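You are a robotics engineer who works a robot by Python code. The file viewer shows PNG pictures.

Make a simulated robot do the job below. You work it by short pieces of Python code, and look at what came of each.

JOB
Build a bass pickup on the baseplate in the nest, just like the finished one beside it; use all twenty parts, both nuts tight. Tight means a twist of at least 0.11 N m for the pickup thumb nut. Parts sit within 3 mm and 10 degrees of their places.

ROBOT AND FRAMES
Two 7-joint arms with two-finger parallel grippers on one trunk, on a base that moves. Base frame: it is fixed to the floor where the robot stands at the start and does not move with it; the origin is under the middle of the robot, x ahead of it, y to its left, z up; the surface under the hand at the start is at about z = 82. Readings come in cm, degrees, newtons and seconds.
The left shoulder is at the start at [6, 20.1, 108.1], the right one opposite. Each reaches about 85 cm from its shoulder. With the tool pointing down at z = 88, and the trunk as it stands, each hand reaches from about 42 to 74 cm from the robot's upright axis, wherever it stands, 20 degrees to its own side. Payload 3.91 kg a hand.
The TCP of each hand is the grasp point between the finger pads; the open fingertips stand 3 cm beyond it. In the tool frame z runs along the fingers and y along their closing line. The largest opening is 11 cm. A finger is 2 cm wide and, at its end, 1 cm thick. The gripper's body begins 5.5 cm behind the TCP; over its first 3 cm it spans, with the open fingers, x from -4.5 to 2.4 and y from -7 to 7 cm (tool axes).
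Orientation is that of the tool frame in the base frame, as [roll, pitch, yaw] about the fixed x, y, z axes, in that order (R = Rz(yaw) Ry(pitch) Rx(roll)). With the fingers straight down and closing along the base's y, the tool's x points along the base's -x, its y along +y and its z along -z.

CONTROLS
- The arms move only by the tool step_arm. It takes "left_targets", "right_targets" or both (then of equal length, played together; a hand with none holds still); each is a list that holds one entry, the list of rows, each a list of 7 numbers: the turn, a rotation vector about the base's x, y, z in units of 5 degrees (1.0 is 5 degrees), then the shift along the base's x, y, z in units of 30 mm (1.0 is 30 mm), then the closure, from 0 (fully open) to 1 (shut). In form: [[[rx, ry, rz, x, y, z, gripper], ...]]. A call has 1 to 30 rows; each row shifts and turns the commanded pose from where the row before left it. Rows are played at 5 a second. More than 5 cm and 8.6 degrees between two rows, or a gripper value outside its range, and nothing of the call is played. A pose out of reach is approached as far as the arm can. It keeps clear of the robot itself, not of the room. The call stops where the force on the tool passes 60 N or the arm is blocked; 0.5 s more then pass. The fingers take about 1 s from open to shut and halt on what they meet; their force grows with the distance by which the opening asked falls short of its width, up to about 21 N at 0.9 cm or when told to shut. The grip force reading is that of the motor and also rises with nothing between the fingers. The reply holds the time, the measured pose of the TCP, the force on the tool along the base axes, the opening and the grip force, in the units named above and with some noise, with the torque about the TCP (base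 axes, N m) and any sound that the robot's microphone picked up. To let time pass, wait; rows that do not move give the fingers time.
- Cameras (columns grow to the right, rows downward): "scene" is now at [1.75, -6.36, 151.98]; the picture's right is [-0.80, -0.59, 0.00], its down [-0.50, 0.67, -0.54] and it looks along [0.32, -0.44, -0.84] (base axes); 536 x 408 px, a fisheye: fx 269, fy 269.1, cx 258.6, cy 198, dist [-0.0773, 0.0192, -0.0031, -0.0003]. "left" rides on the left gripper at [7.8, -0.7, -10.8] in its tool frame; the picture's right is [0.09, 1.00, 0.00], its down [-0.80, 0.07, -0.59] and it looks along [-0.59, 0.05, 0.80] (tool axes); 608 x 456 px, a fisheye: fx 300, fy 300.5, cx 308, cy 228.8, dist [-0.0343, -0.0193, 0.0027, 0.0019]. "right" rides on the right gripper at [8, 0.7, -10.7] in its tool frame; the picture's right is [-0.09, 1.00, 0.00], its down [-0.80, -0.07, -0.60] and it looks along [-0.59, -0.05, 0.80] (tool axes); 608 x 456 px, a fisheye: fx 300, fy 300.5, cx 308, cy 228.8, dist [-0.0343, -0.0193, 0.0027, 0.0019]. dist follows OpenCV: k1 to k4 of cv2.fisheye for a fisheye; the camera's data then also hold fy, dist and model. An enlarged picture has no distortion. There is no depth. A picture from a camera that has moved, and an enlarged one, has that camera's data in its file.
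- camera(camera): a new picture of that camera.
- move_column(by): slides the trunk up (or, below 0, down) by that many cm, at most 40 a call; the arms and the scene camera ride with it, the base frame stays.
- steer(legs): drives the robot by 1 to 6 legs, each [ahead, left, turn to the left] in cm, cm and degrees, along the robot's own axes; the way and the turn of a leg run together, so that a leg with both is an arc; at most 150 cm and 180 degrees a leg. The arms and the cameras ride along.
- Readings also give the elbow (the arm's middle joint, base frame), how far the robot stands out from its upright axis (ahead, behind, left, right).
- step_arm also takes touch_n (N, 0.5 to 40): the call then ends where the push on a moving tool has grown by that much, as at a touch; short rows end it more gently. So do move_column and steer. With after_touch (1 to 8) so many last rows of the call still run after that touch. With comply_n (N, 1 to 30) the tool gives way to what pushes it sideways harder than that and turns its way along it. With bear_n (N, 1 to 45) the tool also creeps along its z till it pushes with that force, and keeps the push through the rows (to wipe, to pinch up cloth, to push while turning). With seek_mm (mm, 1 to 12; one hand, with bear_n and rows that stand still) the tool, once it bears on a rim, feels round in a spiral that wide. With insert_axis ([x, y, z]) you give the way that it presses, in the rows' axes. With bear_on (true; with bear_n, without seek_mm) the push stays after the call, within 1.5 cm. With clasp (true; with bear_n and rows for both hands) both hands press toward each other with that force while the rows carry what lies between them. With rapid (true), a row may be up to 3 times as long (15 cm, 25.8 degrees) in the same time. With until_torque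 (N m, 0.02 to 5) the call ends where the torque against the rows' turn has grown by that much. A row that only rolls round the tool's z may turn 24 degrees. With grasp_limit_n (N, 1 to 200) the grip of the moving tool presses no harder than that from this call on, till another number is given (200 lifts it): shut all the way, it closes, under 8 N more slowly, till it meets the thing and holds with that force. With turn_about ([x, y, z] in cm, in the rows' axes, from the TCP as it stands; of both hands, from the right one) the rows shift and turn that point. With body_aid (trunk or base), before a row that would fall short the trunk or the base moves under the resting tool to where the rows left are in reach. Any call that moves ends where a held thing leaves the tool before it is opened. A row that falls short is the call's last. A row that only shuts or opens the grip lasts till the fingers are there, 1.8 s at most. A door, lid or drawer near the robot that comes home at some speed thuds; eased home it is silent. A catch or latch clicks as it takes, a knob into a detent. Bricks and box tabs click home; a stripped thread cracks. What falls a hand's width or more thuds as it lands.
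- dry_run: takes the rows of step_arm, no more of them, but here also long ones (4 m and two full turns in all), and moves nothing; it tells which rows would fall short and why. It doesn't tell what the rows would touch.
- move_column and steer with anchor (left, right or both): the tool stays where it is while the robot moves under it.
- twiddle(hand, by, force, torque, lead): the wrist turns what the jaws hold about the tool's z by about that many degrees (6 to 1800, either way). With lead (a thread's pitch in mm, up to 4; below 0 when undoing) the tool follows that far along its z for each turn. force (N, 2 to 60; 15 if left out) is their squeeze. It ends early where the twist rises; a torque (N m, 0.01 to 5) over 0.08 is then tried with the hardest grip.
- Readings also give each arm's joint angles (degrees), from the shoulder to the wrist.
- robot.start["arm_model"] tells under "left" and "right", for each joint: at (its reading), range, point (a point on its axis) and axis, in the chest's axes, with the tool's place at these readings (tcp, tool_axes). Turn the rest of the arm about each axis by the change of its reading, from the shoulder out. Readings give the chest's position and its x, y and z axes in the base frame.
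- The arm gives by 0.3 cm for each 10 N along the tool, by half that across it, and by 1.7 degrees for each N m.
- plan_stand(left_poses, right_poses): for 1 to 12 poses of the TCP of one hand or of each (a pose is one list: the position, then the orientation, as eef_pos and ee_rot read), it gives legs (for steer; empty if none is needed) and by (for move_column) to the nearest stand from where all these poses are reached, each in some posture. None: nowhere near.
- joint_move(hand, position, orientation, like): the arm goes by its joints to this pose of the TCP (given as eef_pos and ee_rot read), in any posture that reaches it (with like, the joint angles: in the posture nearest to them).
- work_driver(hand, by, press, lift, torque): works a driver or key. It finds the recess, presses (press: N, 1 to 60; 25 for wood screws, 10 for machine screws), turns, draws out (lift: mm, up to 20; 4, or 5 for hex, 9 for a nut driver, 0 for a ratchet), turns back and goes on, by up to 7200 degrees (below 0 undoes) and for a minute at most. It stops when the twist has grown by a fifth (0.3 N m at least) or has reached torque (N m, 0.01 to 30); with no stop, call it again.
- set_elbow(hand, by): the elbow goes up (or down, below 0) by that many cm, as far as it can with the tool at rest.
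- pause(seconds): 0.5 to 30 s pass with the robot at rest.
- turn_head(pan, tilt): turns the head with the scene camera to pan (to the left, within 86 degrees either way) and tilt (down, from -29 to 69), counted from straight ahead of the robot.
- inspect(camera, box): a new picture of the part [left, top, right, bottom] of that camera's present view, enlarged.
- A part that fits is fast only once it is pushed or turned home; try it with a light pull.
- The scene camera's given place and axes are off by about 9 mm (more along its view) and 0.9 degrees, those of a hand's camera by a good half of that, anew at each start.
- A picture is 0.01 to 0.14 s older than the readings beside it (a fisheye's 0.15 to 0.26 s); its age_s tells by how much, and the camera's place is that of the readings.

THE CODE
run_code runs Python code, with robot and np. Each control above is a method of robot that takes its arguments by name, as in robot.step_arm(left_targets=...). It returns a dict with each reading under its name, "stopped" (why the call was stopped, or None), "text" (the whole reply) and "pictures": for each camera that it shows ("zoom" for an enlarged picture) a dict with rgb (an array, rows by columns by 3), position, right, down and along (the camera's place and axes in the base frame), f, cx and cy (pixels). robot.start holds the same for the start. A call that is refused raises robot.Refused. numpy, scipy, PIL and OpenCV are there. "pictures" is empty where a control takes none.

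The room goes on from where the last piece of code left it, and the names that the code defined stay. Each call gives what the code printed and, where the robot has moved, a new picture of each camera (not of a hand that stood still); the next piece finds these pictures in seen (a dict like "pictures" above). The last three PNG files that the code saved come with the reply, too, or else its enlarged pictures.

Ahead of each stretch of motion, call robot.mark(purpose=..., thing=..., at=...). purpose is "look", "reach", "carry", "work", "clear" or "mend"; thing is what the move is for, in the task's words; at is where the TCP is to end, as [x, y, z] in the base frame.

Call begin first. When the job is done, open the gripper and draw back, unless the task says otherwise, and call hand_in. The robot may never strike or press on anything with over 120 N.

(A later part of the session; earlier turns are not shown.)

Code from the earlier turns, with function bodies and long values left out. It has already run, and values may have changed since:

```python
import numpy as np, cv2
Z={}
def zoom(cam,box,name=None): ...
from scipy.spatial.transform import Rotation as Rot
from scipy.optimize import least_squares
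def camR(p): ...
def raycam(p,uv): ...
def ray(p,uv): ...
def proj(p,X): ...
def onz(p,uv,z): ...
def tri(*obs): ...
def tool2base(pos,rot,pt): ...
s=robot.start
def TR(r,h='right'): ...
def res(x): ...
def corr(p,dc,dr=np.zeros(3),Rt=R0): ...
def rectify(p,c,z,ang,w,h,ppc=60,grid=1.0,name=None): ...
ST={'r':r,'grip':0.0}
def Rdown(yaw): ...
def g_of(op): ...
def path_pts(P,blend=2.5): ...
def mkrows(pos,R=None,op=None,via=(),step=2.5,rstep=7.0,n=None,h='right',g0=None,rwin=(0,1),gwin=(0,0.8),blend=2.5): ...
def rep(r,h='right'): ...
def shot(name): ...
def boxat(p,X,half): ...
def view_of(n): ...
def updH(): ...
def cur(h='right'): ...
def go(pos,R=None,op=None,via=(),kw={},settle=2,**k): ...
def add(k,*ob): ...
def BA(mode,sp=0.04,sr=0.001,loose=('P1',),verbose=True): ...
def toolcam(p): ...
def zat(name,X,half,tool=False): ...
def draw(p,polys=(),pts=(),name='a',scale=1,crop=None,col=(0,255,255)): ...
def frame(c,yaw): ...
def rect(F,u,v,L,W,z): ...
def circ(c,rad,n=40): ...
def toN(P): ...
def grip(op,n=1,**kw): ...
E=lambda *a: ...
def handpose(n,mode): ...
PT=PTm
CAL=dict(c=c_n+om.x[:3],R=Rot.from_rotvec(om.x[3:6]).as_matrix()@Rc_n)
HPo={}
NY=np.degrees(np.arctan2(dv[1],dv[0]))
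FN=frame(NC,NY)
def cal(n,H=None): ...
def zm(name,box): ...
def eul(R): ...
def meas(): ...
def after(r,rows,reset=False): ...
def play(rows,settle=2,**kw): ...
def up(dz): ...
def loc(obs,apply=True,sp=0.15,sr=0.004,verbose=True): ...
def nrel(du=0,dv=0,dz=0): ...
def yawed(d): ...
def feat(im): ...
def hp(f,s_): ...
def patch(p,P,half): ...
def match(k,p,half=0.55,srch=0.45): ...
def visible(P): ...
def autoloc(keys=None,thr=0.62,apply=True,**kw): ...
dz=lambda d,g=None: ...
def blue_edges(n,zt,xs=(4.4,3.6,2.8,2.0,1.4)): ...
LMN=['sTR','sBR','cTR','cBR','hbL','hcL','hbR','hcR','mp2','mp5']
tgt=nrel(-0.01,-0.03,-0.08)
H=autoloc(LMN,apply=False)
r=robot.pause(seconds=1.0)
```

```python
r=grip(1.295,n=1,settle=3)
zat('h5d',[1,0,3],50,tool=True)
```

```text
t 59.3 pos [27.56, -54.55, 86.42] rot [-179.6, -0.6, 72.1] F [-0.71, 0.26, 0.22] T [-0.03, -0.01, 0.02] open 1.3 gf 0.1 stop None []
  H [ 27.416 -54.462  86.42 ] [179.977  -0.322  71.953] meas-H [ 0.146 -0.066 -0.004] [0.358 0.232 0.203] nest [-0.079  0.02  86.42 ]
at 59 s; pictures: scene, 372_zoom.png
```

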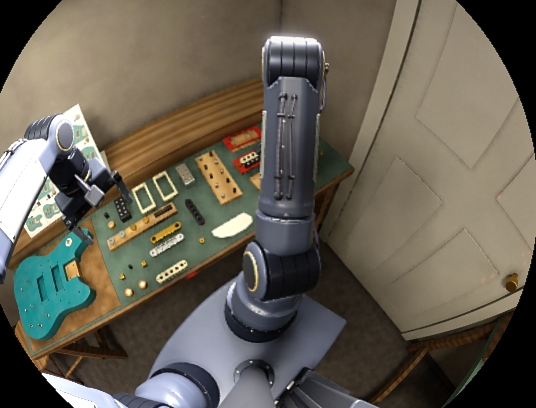

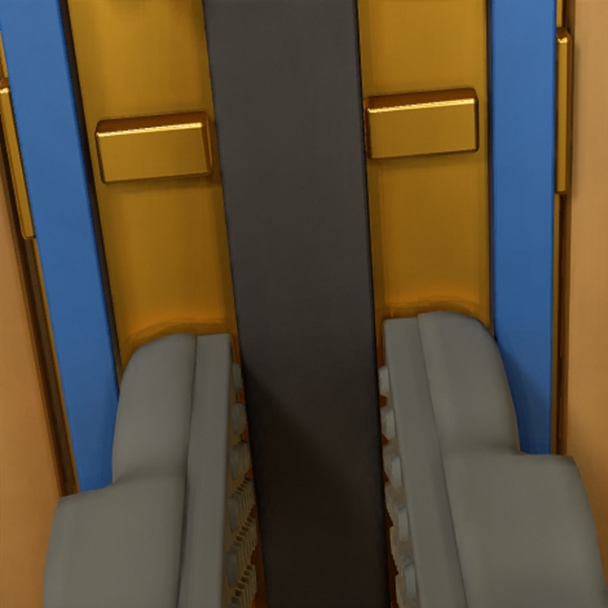

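```python
r=play([dz(0.15),dz(0.25),dz(0.3)],settle=2)
zat('h6a',FN([3.8,0,83.2]),55);zat('h6c',FN([-3,0,83.2]),35)
for z in(83.3,83.6): print(onz(cal('fingR'),[(307,28),(290,61),(261,117),(234,170)],z),onz(cal('P1rack'),[(586,186),(588,158),(592,104)],z))
```

```text
t 60.4 pos [27.54, -54.53, 87.2] rot [-179.6, -0.6, 72.1] F [0.3, -0.11, 0.52] T [0.05, -0.03, 0.02] open 1.29 gf 0.0 stop None []
  H [ 27.416 -54.462  87.12 ] [179.977  -0.322  71.953] meas-H [ 0.064 -0.124 -0.038] [0.326 0.258 0.147] nest [-0.079  0.02  87.12 ]
[[ 36.16  -25.486  83.3  ]
 [ 37.132 -25.775  83.3  ]
 [ 38.855 -26.293  83.3  ]
 [ 40.578 -26.795  83.3  ]] [[ 45.038 -28.101  83.3  ]
 [ 44.021 -27.821  83.3  ]
 [ 42.184 -27.31   83.3  ]]
[[ 36.053 -25.637  83.6  ]
 [ 37.018 -25.924  83.6  ]
 [ 38.727 -26.438  83.6  ]
 [ 40.436 -26.936  83.6  ]] [[ 44.847 -28.288  83.6  ]
 [ 43.84  -28.011  83.6  ]
 [ 42.021 -27.505  83.6  ]]
at 60 s; pictures: scene, right, 376_zoom.png, 377_zoom.png
```

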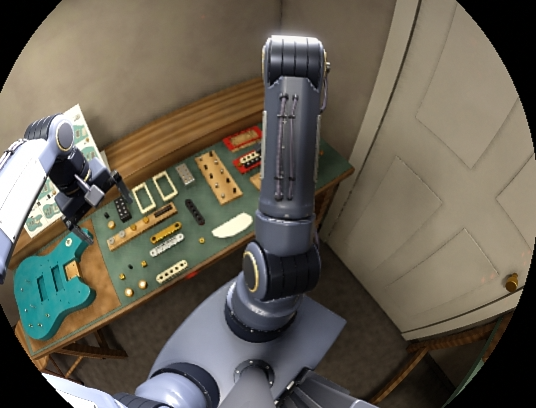

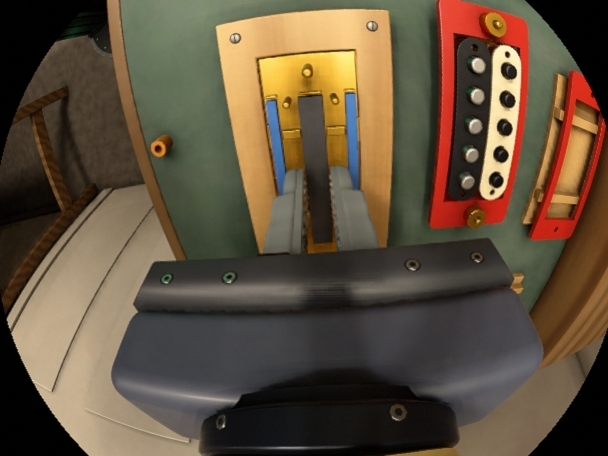

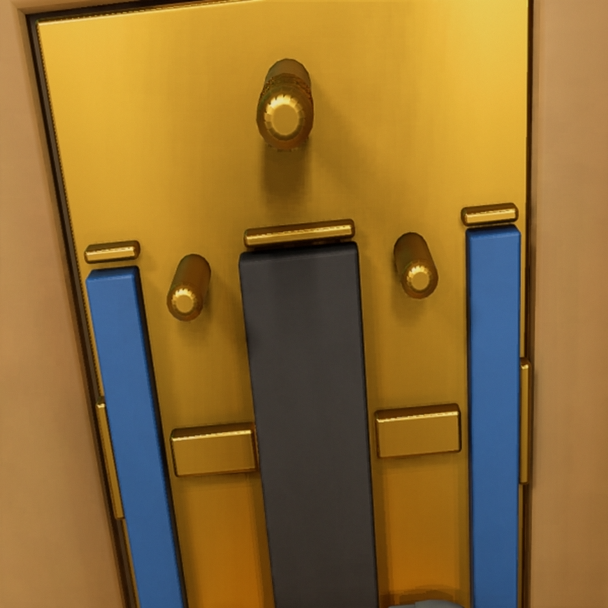

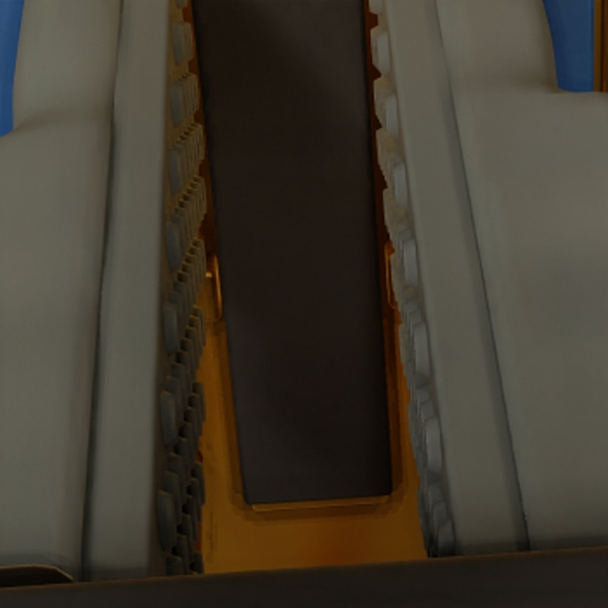

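```python
BB=np.array([40.57,-26.85,83.4]); BBy=163.5
rows=mkrows([BB[0],BB[1],90.0],BBy,op=4.0,via=[up(4.5),[BB[0]-2,BB[1]-4,92]],step=2.2,rwin=(0.1,0.9),gwin=(0.15,0.7),blend=2)
rows+=[[0,0,0,0,0,0,rows[-1][6]]]*2
lrows=mkrows([36,19,114],None,h='left',g0=0.0,n=len(rows)-2)+[[0,0,0,0,0,0,0.0]]*2
print(len(rows),robot.dry_run(right_targets=[rows],left_targets=[lrows])['text'])
robot.mark(purpose='reach',thing='black bobbin',at=[BB[0],BB[1],85.3])
r=robot.step_arm(right_targets=[rows],left_targets=[lrows]); ST['grip']=rows[-1][6]; after(r,rows); rep(r,'left')
zat('b1a',BB,85);zm('b1b',[60,80,260,260]);zm('b1c',[350,0,560,200])
```

```text
23 every row is in reach
t 65.9 pos [40.64, -26.79, 89.83] rot [-179.7, -0.1, 163.7] F [-0.01, 0.06, -0.06] T [0.01, 0.04, 0.0] open 3.98 gf 0.0 stop None []
  H [ 40.57 -26.85  90.  ] [180.    0.  163.5] meas-H [ 0.042 -0.035 -0.058] [-0.23   0.118  0.215] nest [30.261  3.884 90.   ]
t 65.9 pos [35.99, 18.97, 114.05] rot [180.0, -0.1, 180.0] F [-0.15, -0.13, -0.23] T [-0.01, 0.01, 0.01] open 11.01 gf 0.1 stop None []
at 66 s; pictures: scene, right, left, 382_zoom.png, 383_zoom.png, 384_zoom.png
```

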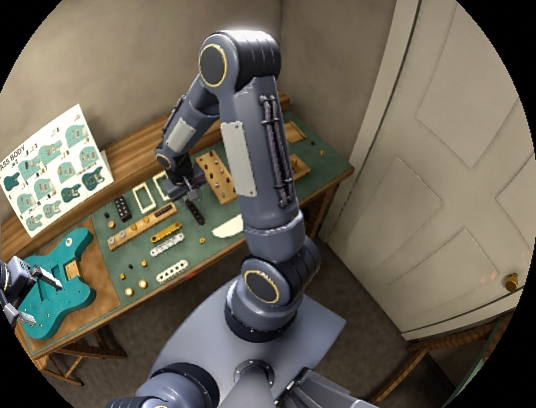

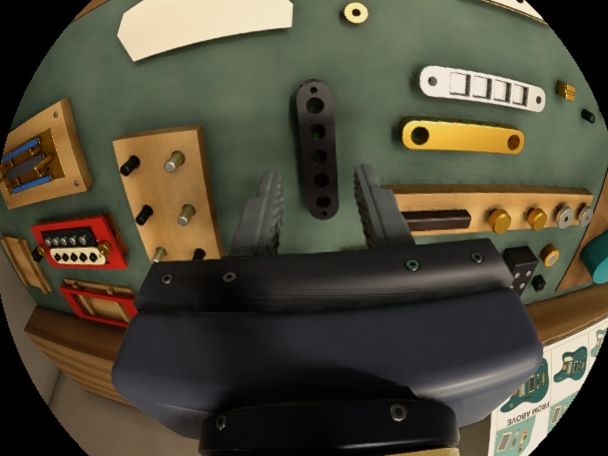

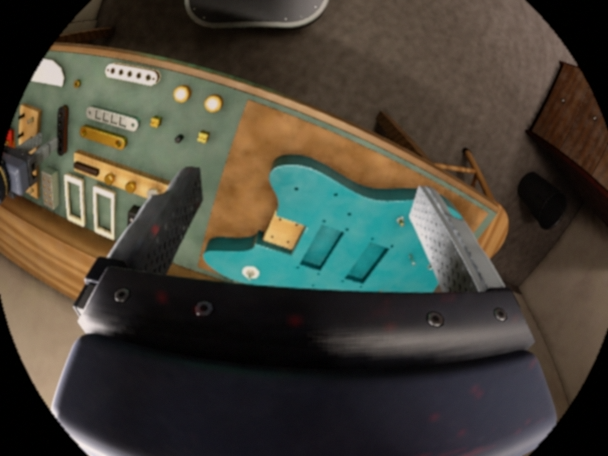

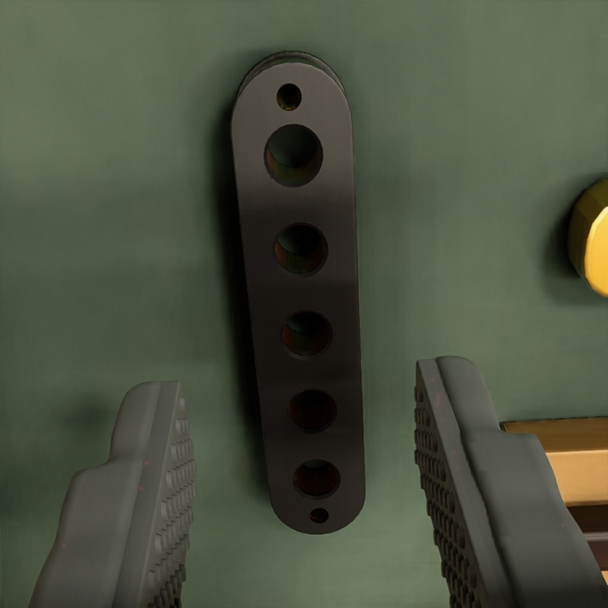

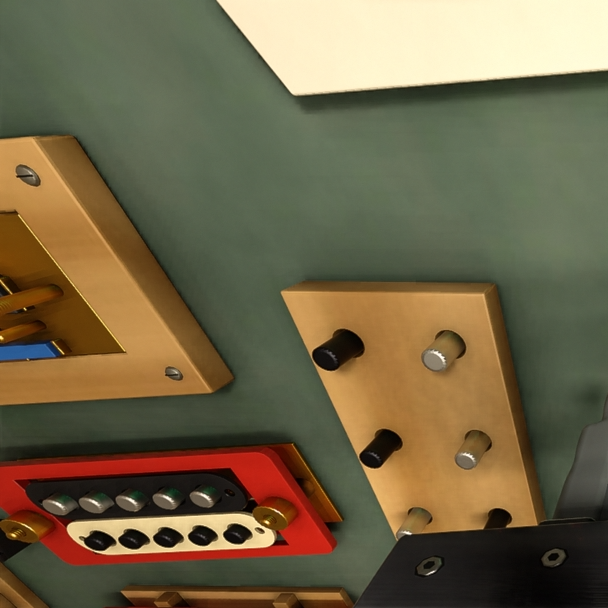

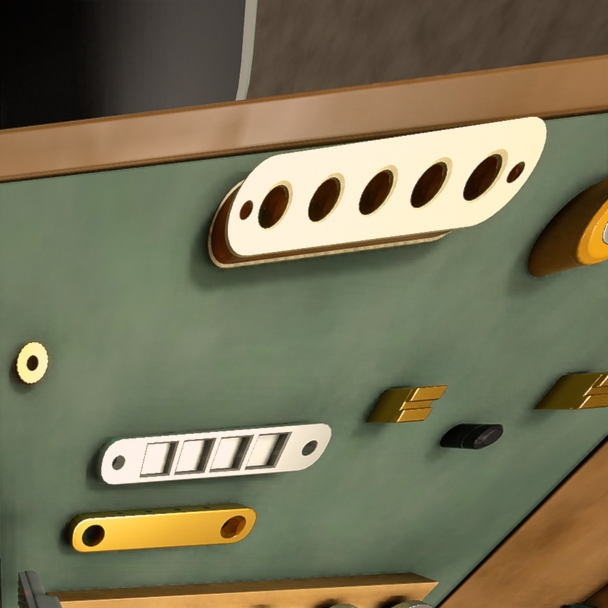

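```python
zm('b1d',[60,205,135,280]);zm('b1e',[105,135,215,265]);zm('b1f',[325,0,385,45])
```

```text
at 66 s; pictures: 386_zoom.png, 387_zoom.png, 388_zoom.png
```

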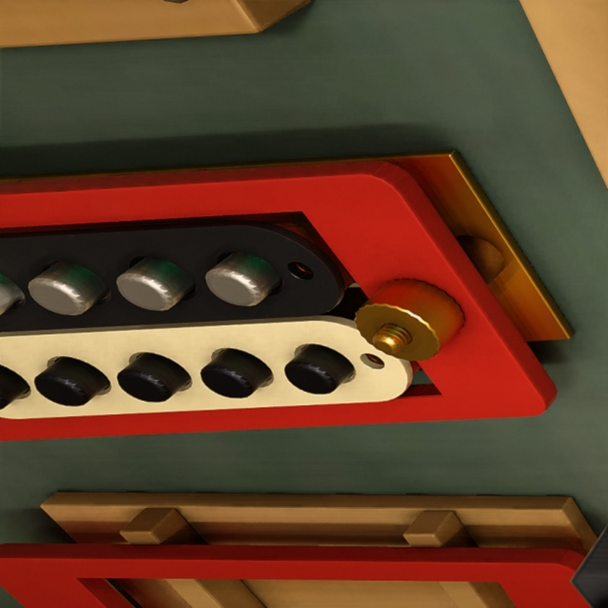

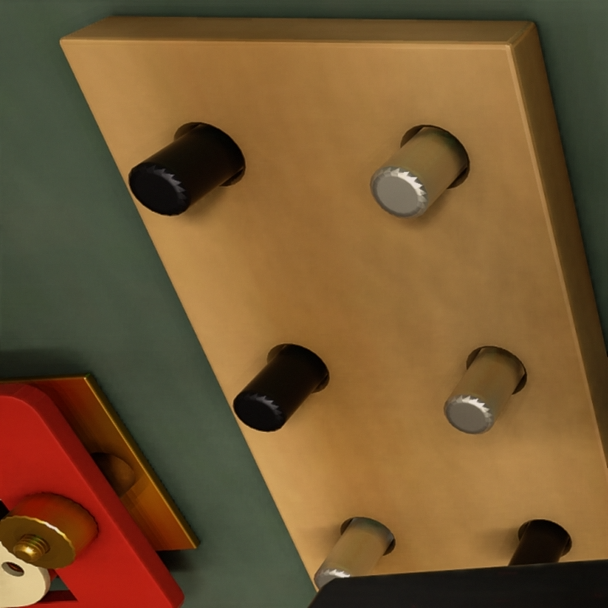

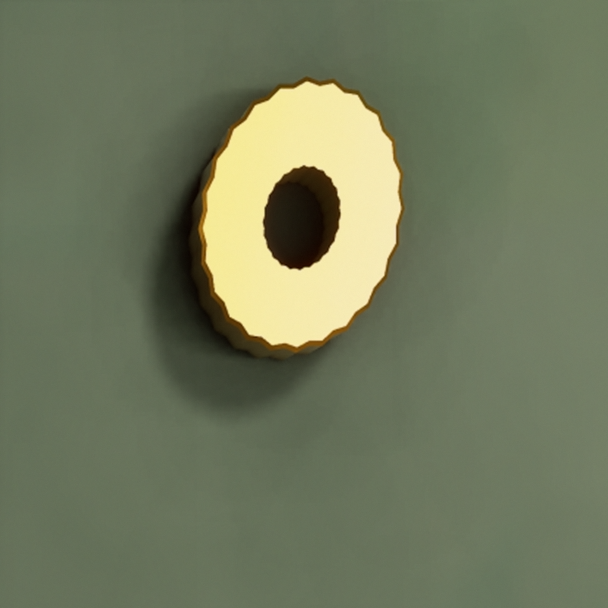

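```python
H0=ST['H']
loc([('b1b','sTR',(27,175)),('b1b','sBR',(173,373)),('b1d','hbR',(301,270)),('b1d','hcR',(372,360)),('b1d','mstR',(391,342)),('b1e','p0',(156,190)),('b1e','p1',(396,194)),('b1e','p2',(258,414)),('b1e','p3',(467,415))],apply=False)
T=lambda *ob: tri(*[(cal(n),uv) for n,uv in ob])
print('black near',T(('b1a',(289,97)),('fingR',(307,28))),'far',T(('b1a',(319,515)),('P1rack',(586,186))))
print('black big',T(('b1a',(293.5,155)),('fingR',(290,61))),T(('b1a',(301.5,249)),('fingR',(261,117))))
for z in(83.3,83.4,83.5): 
    Q=onz(cal('b1a'),[(289,97),(319,515),(232,125),(353,118),(270,490),(365,485)],z); print(z,Q[:2],np.linalg.norm(Q[0]-Q[1]),np.linalg.norm(Q[2]-Q[3]))
print('p0',T(('b1e',(156,190)),('rack0',(243,200)),('P1rack',(222,224))),'p1',T(('b1e',(396,194)),('rack0',(335,229)),('P1rack',(328,177))))
print('rack corner',T(('b1e',(512,45)),('rack0',(386,185)),('P1rack',(355,98))),T(('b1e',(61,41)),('rack0',(215,127)),('P1rack',(160,190))))
Z['full0']=s['pictures']['right']; HPo['full0']=HPo['nest0']
print('nutN',T(('b1f',(302,218)),('full0',(477,110))),onz(cal('b1f'),(302,218),82.48))
print('cream',onz(cal('b1c'),[(246,210),(516,172)],83.4))
print('model ring inner corner',T(('b1d',(302,212)),('modelR',(376,221)),('P1model',(423,123))),T(('b1d',(441,394)),('modelR',(328,469)),('P2c',(517,57))))
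print('model plate corner',onz(cal('b1d'),[(452,154),(571,337)],81.8))
print('model nut top',T(('b1d',(398,332)),('modelR',(402,381)),('P1model',(490,191))))
```

```text
loc d [-0.167 -0.21   0.065] [ 0.332 -0.306  0.62 ] res [ 0.6 -1.5  0.8 -0.4  0.8  1.4  1.4  1.7 -0.3 -1.2 -3.4  0.1  3.6  0.8 -4.7 -1.1 -0.6 -0.4] -> nest [30.009  3.791 90.065] [179.596   0.201 164.119]
black near (array([ 36.258, -25.348,  83.016]), array([0.006, 0.006])) far (array([ 45.102, -28.014,  83.132]), array([0.036, 0.036]))
black big (array([ 37.232, -25.636,  83.01 ]), array([0.011, 0.011])) (array([ 38.979, -26.135,  82.963]), array([0.019, 0.019]))
83.3 [[ 36.206 -25.338  83.3  ]
 [ 44.952 -27.984  83.3  ]] 9.13743117529131 2.2241078551991955
83.4 [[ 36.189 -25.333  83.4  ]
 [ 44.888 -27.964  83.4  ]] 9.087950533071636 2.2120639576387195
83.5 [[ 36.172 -25.328  83.5  ]
 [ 44.823 -27.945  83.5  ]] 9.038469890851962 2.20002006007825
p0 (array([ 35.041, -39.716,  84.592]), array([0.017, 0.03 , 0.033])) p1 (array([ 36.577, -36.011,  84.649]), array([0.013, 0.016, 0.028]))
rack corner (array([ 35.512, -33.597,  82.977]), array([0.038, 0.037, 0.035])) (array([ 32.596, -40.574,  82.967]), array([0.013, 0.089, 0.086]))
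nutN (array([ 32.287, -20.913,  82.212]), array([0.022, 0.021])) [ 32.277 -20.955  82.48 ]
cream [[ 31.203 -12.666  83.4  ]
 [ 33.884  -3.925  83.4  ]]
model ring inner corner (array([ 37.616, -48.737,  83.561]), array([0.067, 0.022, 0.059])) (array([ 42.243, -50.25 ,  83.575]), array([0.101, 0.049, 0.053]))
model plate corner [[ 38.072 -46.967  81.8  ]
 [ 42.772 -48.495  81.8  ]]
model nut top (array([ 40.256, -48.552,  84.336]), array([0.085, 0.042, 0.053]))
at 66 s; pictures: none, as the robot has not moved
```

```python
Q=onz(cal('b1a'),[(289,97),(319,515)],83.13); BB=Q.mean(0); BBy=np.degrees(np.arctan2(*(Q[0]-Q[1])[[1,0]])); print(BB,BBy)
r=go([BB[0],BB[1],85.0],BBy,op=3.3,step=1.3)
zat('b2a',[2,0,2],90,tool=True)
r=grip(0,grasp_limit_n=12)
zat('b2b',[3.8,0,1.9],45,tool=True);zat('b2c',[-2,0,1.9],45,tool=True)
```

```text
[ 40.648 -26.682  83.13 ] 163.17204533644747
t 67.7 pos [40.49, -26.73, 85.17] rot [180.0, -0.3, 163.5] F [-0.03, -0.1, -0.23] T [-0.03, 0.05, 0.01] open 3.3 gf 0.1 stop None []
  H [ 40.648 -26.682  85.   ] [180.      0.    163.172] meas-H [-0.149 -0.042  0.127] [0.115 0.257 0.322] nest [30.445  3.906 85.   ]
t 69.1 pos [40.71, -26.68, 85.0] rot [-179.8, -0.1, 163.5] F [-0.18, 0.15, 0.17] T [0.0, 0.01, 0.01] open 2.29 gf 10.5 stop None []
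  H [ 40.648 -26.682  85.   ] [180.      0.    163.172] meas-H [ 0.047 -0.017  0.043] [-0.141  0.117  0.357] nest [30.445  3.906 85.   ]
at 69 s; pictures: scene, right, 391_zoom.png, 394_zoom.png, 395_zoom.png
```

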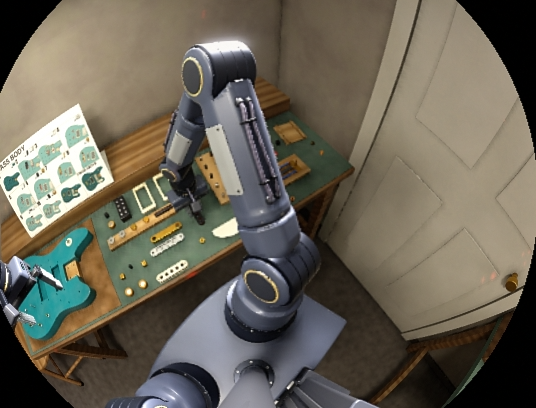

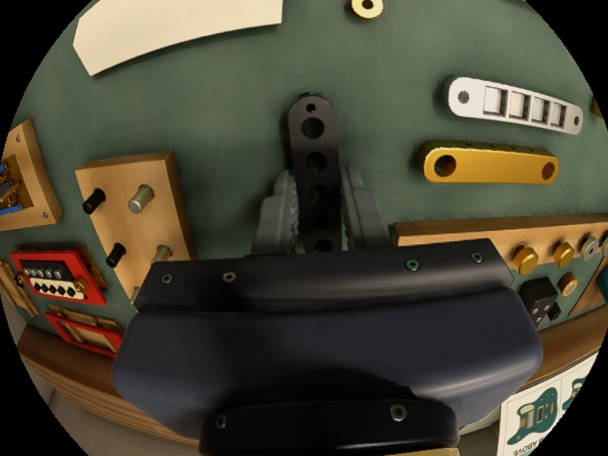

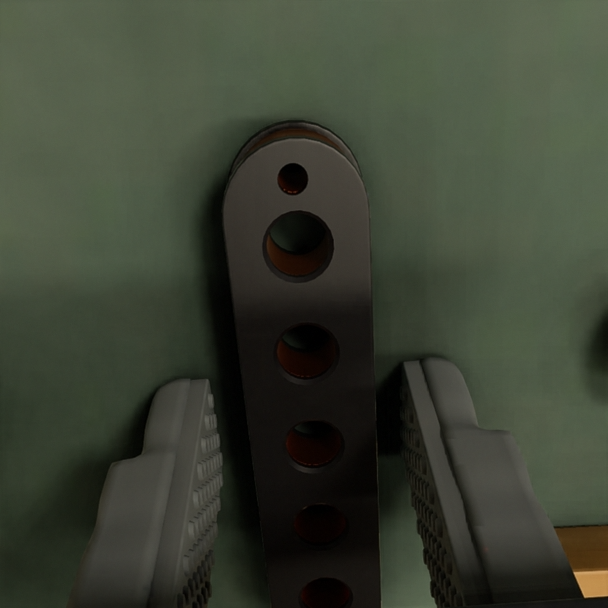

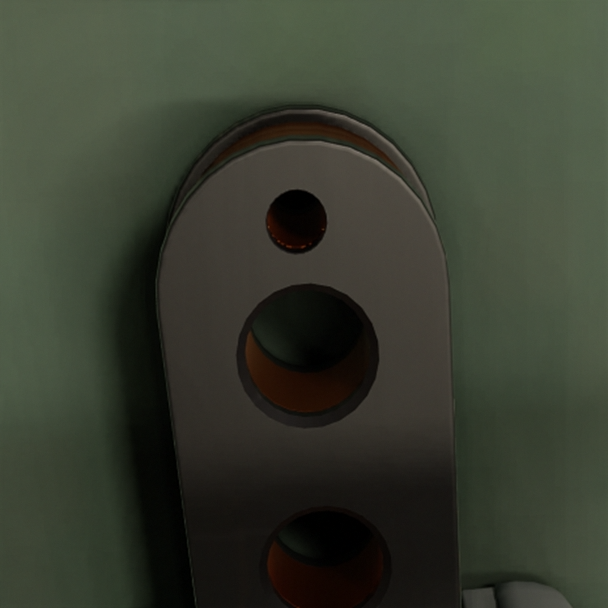

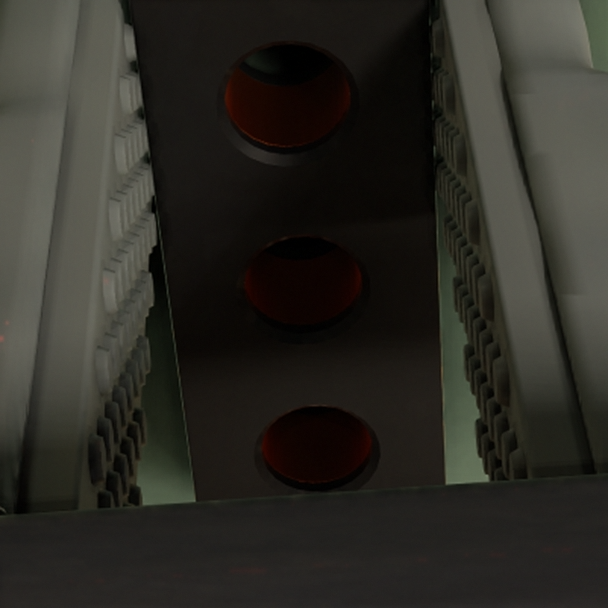

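```python
from scipy.ndimage import map_coordinates
def edgeimg(p):
    f=cv2.GaussianBlur(p['rgb'].astype(np.float32),(0,0),1.0); return np.log(f+12)
def fit_edges(pics,model,x0,sig,rng=(12,6,3,3),minq=0.012,mask=None,verbose=True):
    # model(x)-> list of open/closed polylines (N x 3); edges are searched along the picture normals
    x=np.array(x0,float); x0=np.array(x0,float); sig=np.array(sig,float); EI=[edgeimg(p) for p in pics]
    for R_ in rng:
        data=[]
        for p,ei in zip(pics,EI):
            UV=[proj(p,C) for C in model(x)]
            tan=np.vstack([np.gradient(u,axis=0) for u in UV]); uv=np.vstack(UV)
            nrm=np.c_[-tan[:,1],tan[:,0]]; nrm/=np.linalg.norm(nrm,axis=1,keepdims=True)+1e-9
            ok=(uv>R_+2).all(1)&(uv<p['rgb'].shape[0]-R_-3).all(1)
            if mask is not None: ok&=mask(p,uv)
            idx=np.where(ok)[0]
            if not len(idx): continue
            s_=np.arange(-R_-1,R_+1.01,0.5); S=uv[idx,None,:]+s_[None,:,None]*nrm[idx,None,:]
            prof=np.stack([map_coordinates(ei[...,c],[S[...,1],S[...,0]],order=1) for c in range(3)],-1)
            g=np.linalg.norm(prof[:,2:]-prof[:,:-2],axis=2); sm=s_[1:-1]
            j=(g*np.exp(-0.5*(sm/(R_*1.0))**2)).argmax(1); q=g[np.arange(len(j)),j]; good=(q>minq)&(j>0)&(j<len(sm)-1)
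            data.append((p,idx[good],(uv[idx]+sm[j,None]*nrm[idx])[good],nrm[idx][good]))
        def res(y):
            M=np.vstack(model(y)); return np.r_[np.concatenate([((proj(p,M[i])-t)*n).sum(1) for p,i,t,n in data]),(y-x0)/sig]
        o=least_squares(res,x,loss='cauchy',f_scale=1.0,x_scale=sig); x=o.x
    e=o.fun[:-len(x)]
    if verbose: print('fit',x,'n',len(e),'med',np.median(np.abs(e)).round(2),'inl',(np.abs(e)<1.5).mean().round(2))
    return x
def stadium(hl,rad,n=24):
    a=np.linspace(-np.pi/2,np.pi/2,n); t=np.linspace(hl,-hl,2*n)[1:-1]
    A=np.c_[hl+rad*np.cos(a),rad*np.sin(a)]; B=np.c_[t,0*t+rad]
    P=np.vstack([A,B,-A,-B]); return np.c_[P,np.zeros(len(P))]
def bobbin_pts(w=1.15,hl=4.02,rs=0.235,rb=0.57,pitch=1.8,pin=4.63):
    return [stadium(hl,w)]+[circ([u,0,0],rs,24) for u in(pin,-pin)]+[circ([k*pitch,0,0],rb,32) for k in range(-2,3)]
def pose_model(parts):
    def m(x):
        R=Rot.from_euler('xyz',x[3:6],degrees=True); return [R.apply(C)+x[:3] for C in (parts(*x[6:]) if callable(parts) else parts)]
    return m
def above_body(p,uv):
    tc=dict(toolcam(p)); d=raycam(tc,uv)@CAL['R'].T
    return (-d[:,0]/d[:,2])<0.862
mb=pose_model(bobbin_pts); pics=[toolcam('b2b'),toolcam('b2c')]
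xb=fit_edges(pics,mb,[0,0,1.87,0,0,0,1.15,4.02,.235,.57,1.8],[.3,.2,.3,.5,.5,1,.05,.05,.05,.05,.005],rng=(16,8,4,3),mask=above_body)
draw(pics[0],mb(xb),name='a');draw(pics[1],mb(xb),name='b')
```

```text
fit [ 0.015 -0.003  1.843  1.332  0.487  0.092  1.128  4.061  0.222  0.557  1.808] n 268 med 0.48 inl 0.9
at 69 s; pictures: a.png, b.png
```

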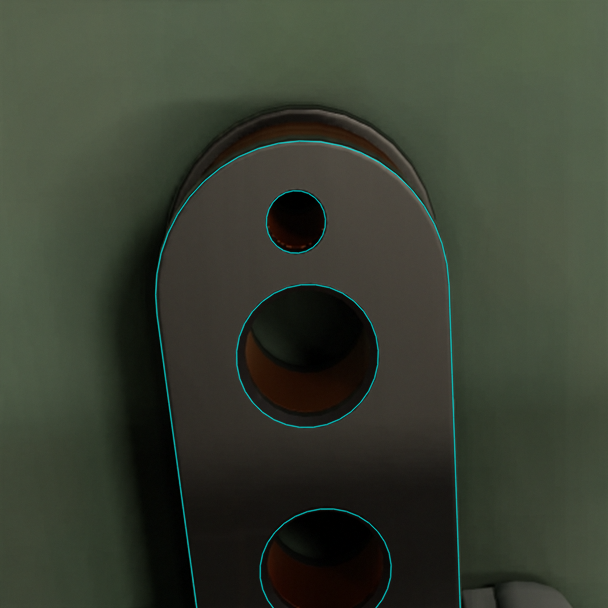

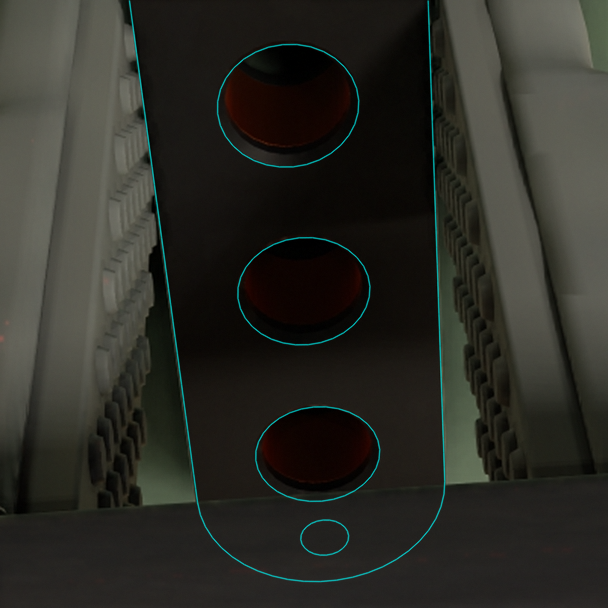

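```python
robot.mark(purpose='carry',thing='black bobbin',at=FN([0,-1.2,86.8]).tolist())
r=go(FN([-0.03,-1.2,88.3]),NY,via=[up(6),FN([0,-1.2,91.5])],step=2.0,rwin=(0.12,0.85),blend=2)
autoloc(LMN+['hbL','hcL'][:0])
zat('b3a',[3.8,0,1.9],45,tool=True);zat('b3b',[-2,0,1.9],45,tool=True);zat('b3c',FN([5,0,84]),60)
pics=[toolcam('b3a'),toolcam('b3b')]
xb2=fit_edges(pics,mb,xb*[1,1,1,0,0,1,1,1,1,1,1],[.3,.2,.3,.5,.5,1,.01,.01,.01,.01,.002],rng=(8,4,3),mask=above_body)
```

```text
t 75.1 pos [26.36, -54.09, 88.4] rot [-180.0, -0.2, 72.1] F [-0.35, 0.06, -0.32] T [-0.01, 0.0, 0.01] open 2.29 gf 10.1 stop None []
  H [ 26.272 -54.034  88.3  ] [180.      0.     71.785] meas-H [ 0.102 -0.072 -0.022] [0.133 0.026 0.295] nest [-0.03 -1.2  88.3 ]
sTR:0.74 sBR:0.65 cTR:0.90 cBR:0.91 hbL:0.84 hcL:0.84 hbR:0.93 hcR:0.91 mp2:0.83 mp5:0.92
loc d [ 0.112 -0.068 -0.056] [ 0.094 -0.13   0.307] res [ 1.9  1.   0.4 -0.6 -2.5 -1.7 -0.5  2.1  1.  -0.8  0.2 -0.8  0.4 -0.2 -0.3 -0.1 -1.6  1.5  0.7 -0.1] -> nest [-0.059 -1.072 88.244] [179.906  -0.129  72.092]
fit [ 0.01  -0.004  1.846 -0.101  0.196  0.144  1.127  4.064  0.222  0.553  1.8  ] n 263 med 0.41 inl 0.88
at 75 s; pictures: scene, right, 409_zoom.png, 410_zoom.png, 411_zoom.png
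```

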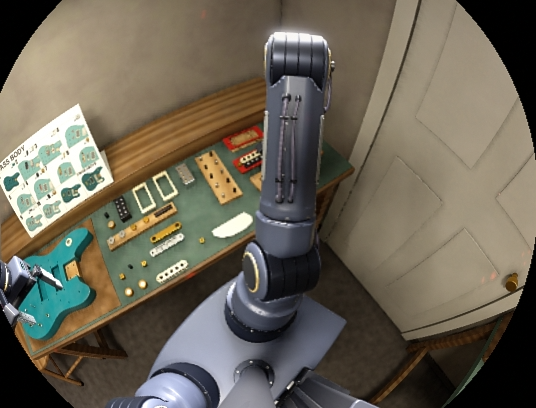

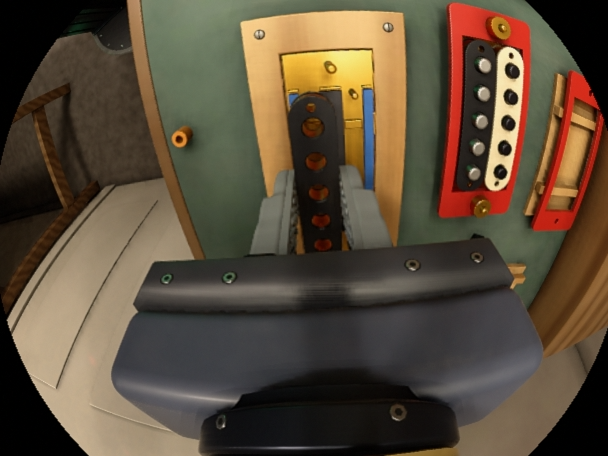

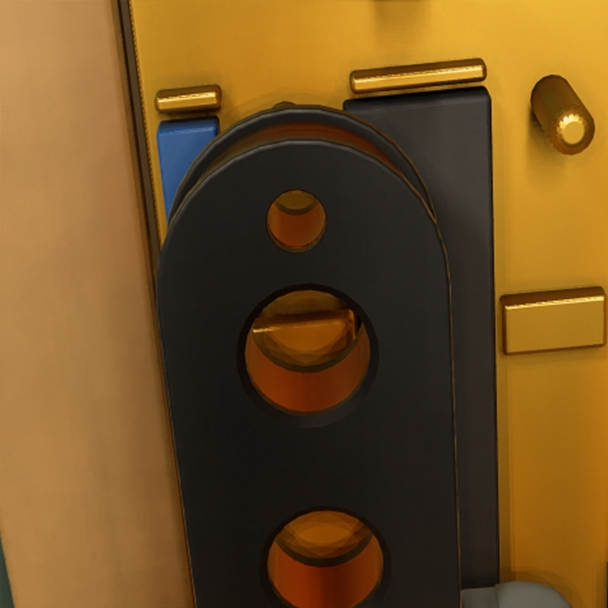

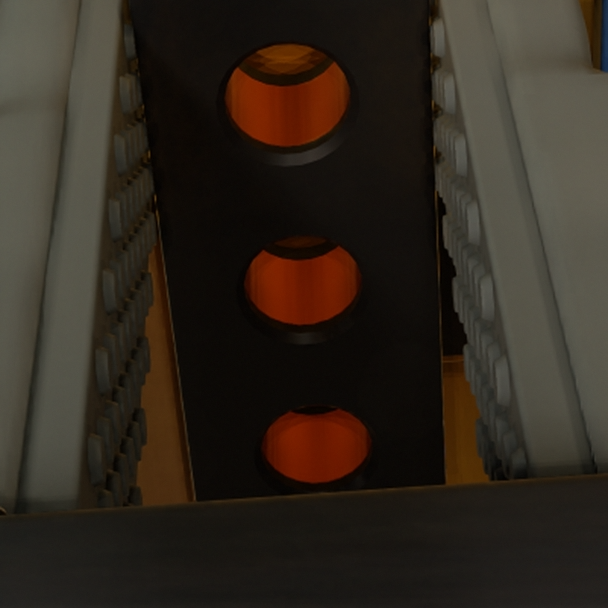

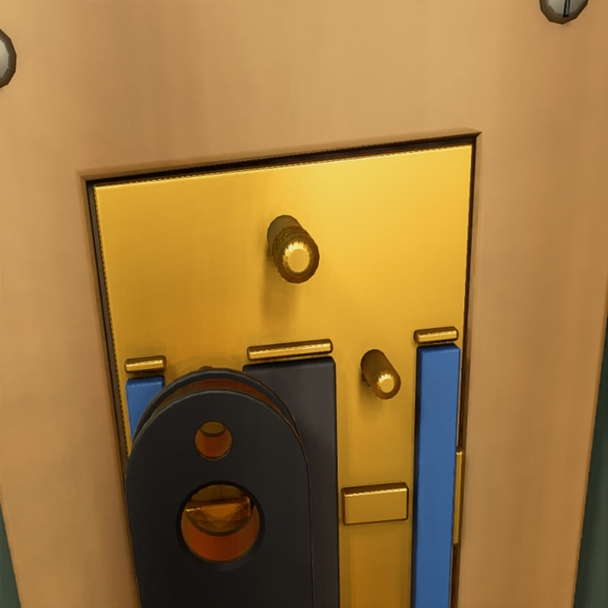

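```python
p=cal('b3c')
print('stud',toN(onz(p,(297,259),85.8)),toN(PT['studR']),'pin',toN(onz(cal('b3a'),(571,130),84.4)),toN(PT['pinRf']))
print('near pin base edge',toN(onz(cal('b3a'),(284,101),82.95)),'far one',toN(onz(cal('b3a'),(552,75),82.95)))
print('ribs',toN(onz(cal('b3a'),[(156,107),(221,101),(351,86),(487,74)],83.2)))
def held(x,pts): 
    t,R=ST['H']; return t+R.apply(Rot.from_euler('xyz',x[3:6],degrees=True).apply(pts)+x[:3])
print('holes',toN(held(xb2,[[4.63,0,1.55],[-4.63,0,1.55]])),'pins',toN(PT['pinRn']),toN(PT['pinLn']))
```

```text
stud [ 6.308  0.027 85.8  ] [ 6.33  -0.001 85.801] pin [ 4.614  1.241 84.4  ] [ 4.645  1.2   84.395]
near pin base edge [ 4.796 -1.155 82.95 ] far one [ 4.788  1.264 82.95 ]
ribs [[ 4.896 -2.296 83.2  ]
 [ 4.892 -1.711 83.2  ]
 [ 4.907 -0.546 83.2  ]
 [ 4.893  0.659 83.2  ]]
holes [[ 4.594 -1.082 84.874]
 [-4.666 -1.055 84.822]] pins [ 4.651 -1.207 84.4  ] [-4.648 -1.207 84.402]
at 75 s; pictures: none, as the robot has not moved
```

```python
tgt=nrel(0.01,-0.10)
rows=mkrows([tgt[0],tgt[1],88.08],yawed(-0.15),n=2)+[dz(-0.08),dz(-0.15),dz(-0.15),dz(-0.2),dz(-0.25),dz(-0.25),dz(-0.15),dz(-0.1)]
r=play(rows,settle=4,touch_n=8)
H=autoloc(LMN,apply=False)
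zat('b3a',[3.8,0,1.9],45,tool=True);zat('b3c',FN([5,0,84]),60)
```

```text
t 78.1 pos [26.26, -53.97, 86.9] rot [180.0, -0.1, 72.1] F [0.67, 0.35, 1.58] T [0.03, -0.05, -0.03] open 2.29 gf 10.8 stop None []
  H [ 26.293 -54.061  86.75 ] [179.906  -0.129  71.942] meas-H [-0.102  0.095  0.157] [0.046 0.096 0.155] nest [-0.049 -1.172 86.75 ]
sTR:0.74 sBR:0.63 cTR:0.89 cBR:0.78 hbL:0.82 hcL:0.81 hbR:0.89 hcR:0.90 mp2:0.82 mp5:0.89
loc d [-0.048  0.088  0.1  ] [ 0.053 -0.223  0.143] res [ 0.7  1.1 -0.  -0.7 -0.5 -2.6 -0.6  2.   1.3 -0.3 -0.1 -0.9  0.4 -0.3 -0.1 -0.3 -1.5  1.8  0.8 -0. ] -> nest [ 0.019 -1.245 86.85 ] [179.71   -0.249  72.086]
at 78 s; pictures: scene, right, 424_zoom.png, 425_zoom.png, 426_zoom.png
```

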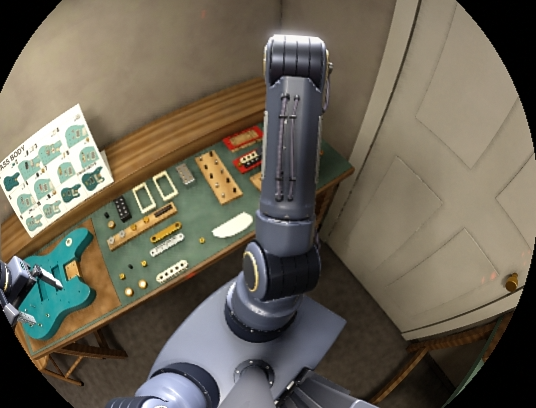

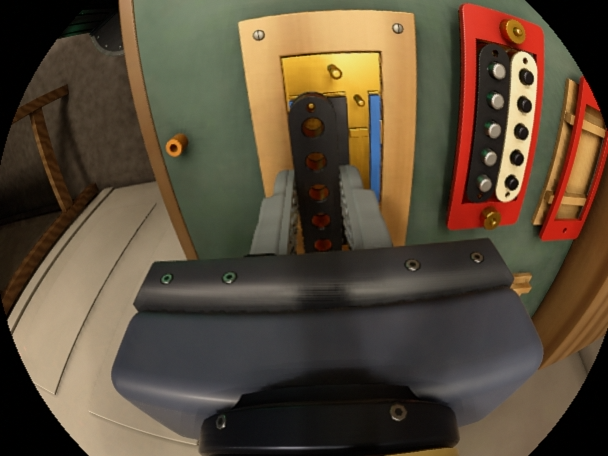

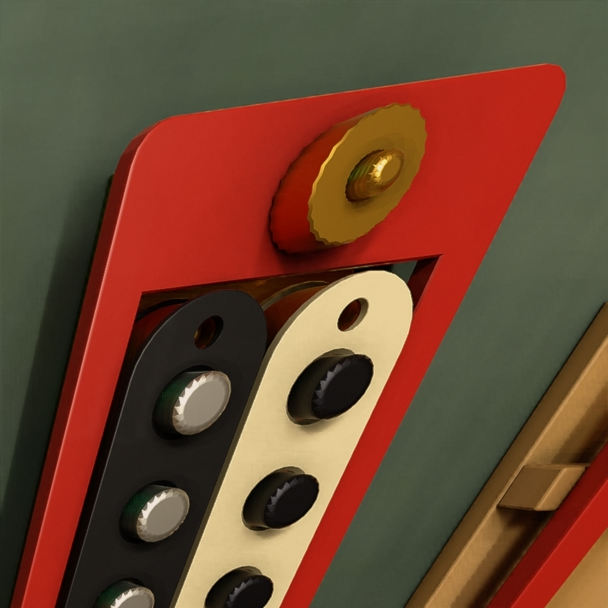

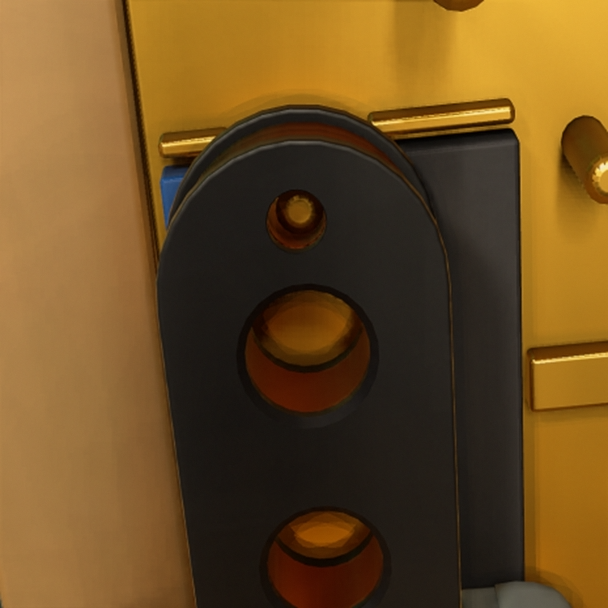

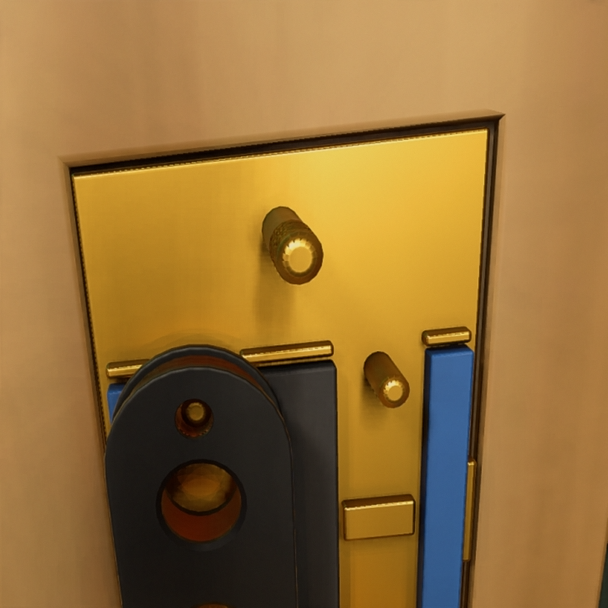

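```python
robot.mark(purpose='clear',thing='black bobbin',at=up(3).tolist())
r=grip(3.3,settle=0)
Q=onz(cal('b1c'),[(516,172),(246,210)],83.13); CB=Q.mean(0); CBy=np.degrees(np.arctan2(*(Q[0]-Q[1])[[1,0]])); print(CB,CBy,np.linalg.norm(Q[0]-Q[1]))
rows=mkrows([CB[0],CB[1],88.3],CBy,op=3.6,via=[up(4.8),[CB[0]-0.5,CB[1]-4,91.5]],step=2.6,rwin=(0.1,0.9),gwin=(0.15,0.7),blend=2)
d_=robot.dry_run(right_targets=[rows]); print(len(rows),d_['text'])
if 'every row' in d_['text']:
    robot.mark(purpose='reach',thing='cream bobbin',at=[CB[0],CB[1],85.7])
    r=play(rows)
    zat('c1a',CB+[0.8,2.6,0],55);zat('c1b',CB-[0.8,2.6,0],45)
```

```text
t 79.1 pos [26.23, -54.0, 86.88] rot [-179.9, -0.1, 72.1] F [0.42, 0.2, 1.68] T [0.05, -0.01, 0.04] open 3.29 gf 0.0 stop None []
  H [ 26.293 -54.061  86.75 ] [179.906  -0.129  71.942] meas-H [-0.133  0.063  0.137] [0.077 0.173 0.148] nest [-0.049 -1.172 86.75 ]
[32.536 -8.059 83.13 ] 72.95127877964869 9.277590633130593
25 every row is in reach
t 85.6 pos [32.45, -8.04, 88.42] rot [-179.7, 0.3, 73.1] F [-0.16, 0.1, -0.19] T [0.01, -0.01, 0.02] open 3.5 gf 0.0 stop None []
  H [32.536 -8.059 88.3  ] [180.      0.     72.951] meas-H [-0.099 -0.027  0.109] [-0.257  0.444  0.171] nest [45.599 -9.621 88.3  ]
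at 86 s; pictures: scene, right, 433_zoom.png, 434_zoom.png
```

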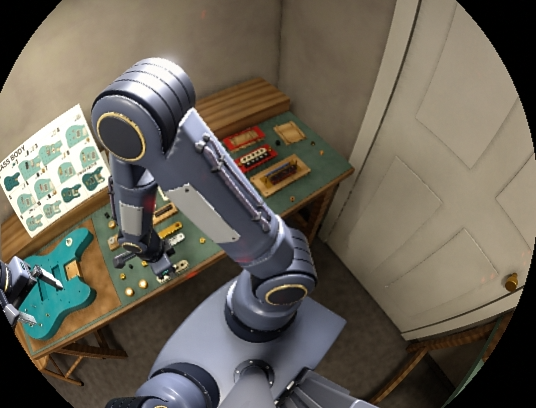

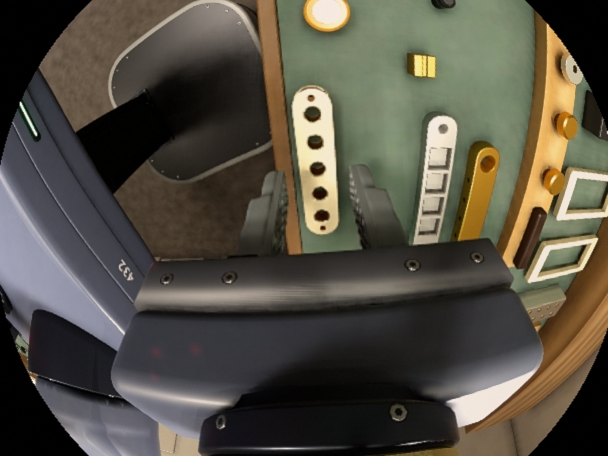

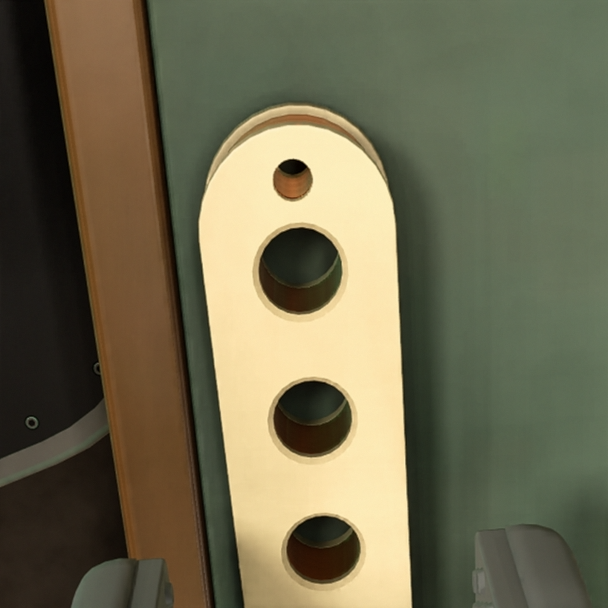

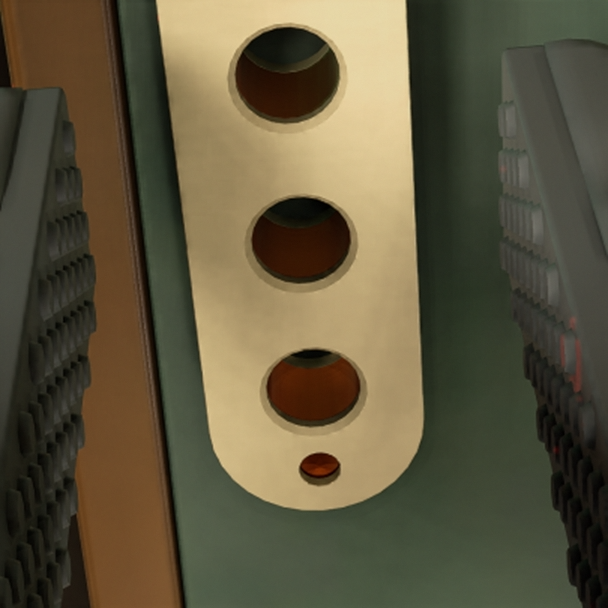

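```python
def bob2(w=1.135,hl=4.06,rs=0.222,pin=4.63): return [stadium(hl,w)]+[circ([u,0,0],rs,24) for u in(pin,-pin)]
mb2=pose_model(bob2); pics=[toolcam('c1a'),toolcam('c1b')]
q=onz(pics[0],(293,179),5.2); q2=onz(pics[1],(320,468),5.2); print(q,q2)
xc=fit_edges(pics,mb2,[(q[0]+q2[0])/2,(q[1]+q2[1])/2,5.2,0,0,0,1.135,4.06,.222,4.63],[.3,.2,.3,.2,.3,1,.02,.02,.02,.002],rng=(8,4,3),mask=above_body)
draw(pics[0],mb2(xc),name='a',col=(255,0,0));draw(pics[1],mb2(xc),name='b',col=(255,0,0))
print(held(xc,[[0,0,0]]))
```

```text
[4.436 0.025 5.2  ] [-4.711  0.012  5.2  ]
fit [-0.225  0.008  5.352 -0.036  0.333  0.048  1.151  4.046  0.215  4.63 ] n 206 med 0.02 inl 1.0
[[32.478 -8.277 82.948]]
at 86 s; pictures: a.png, b.png
```

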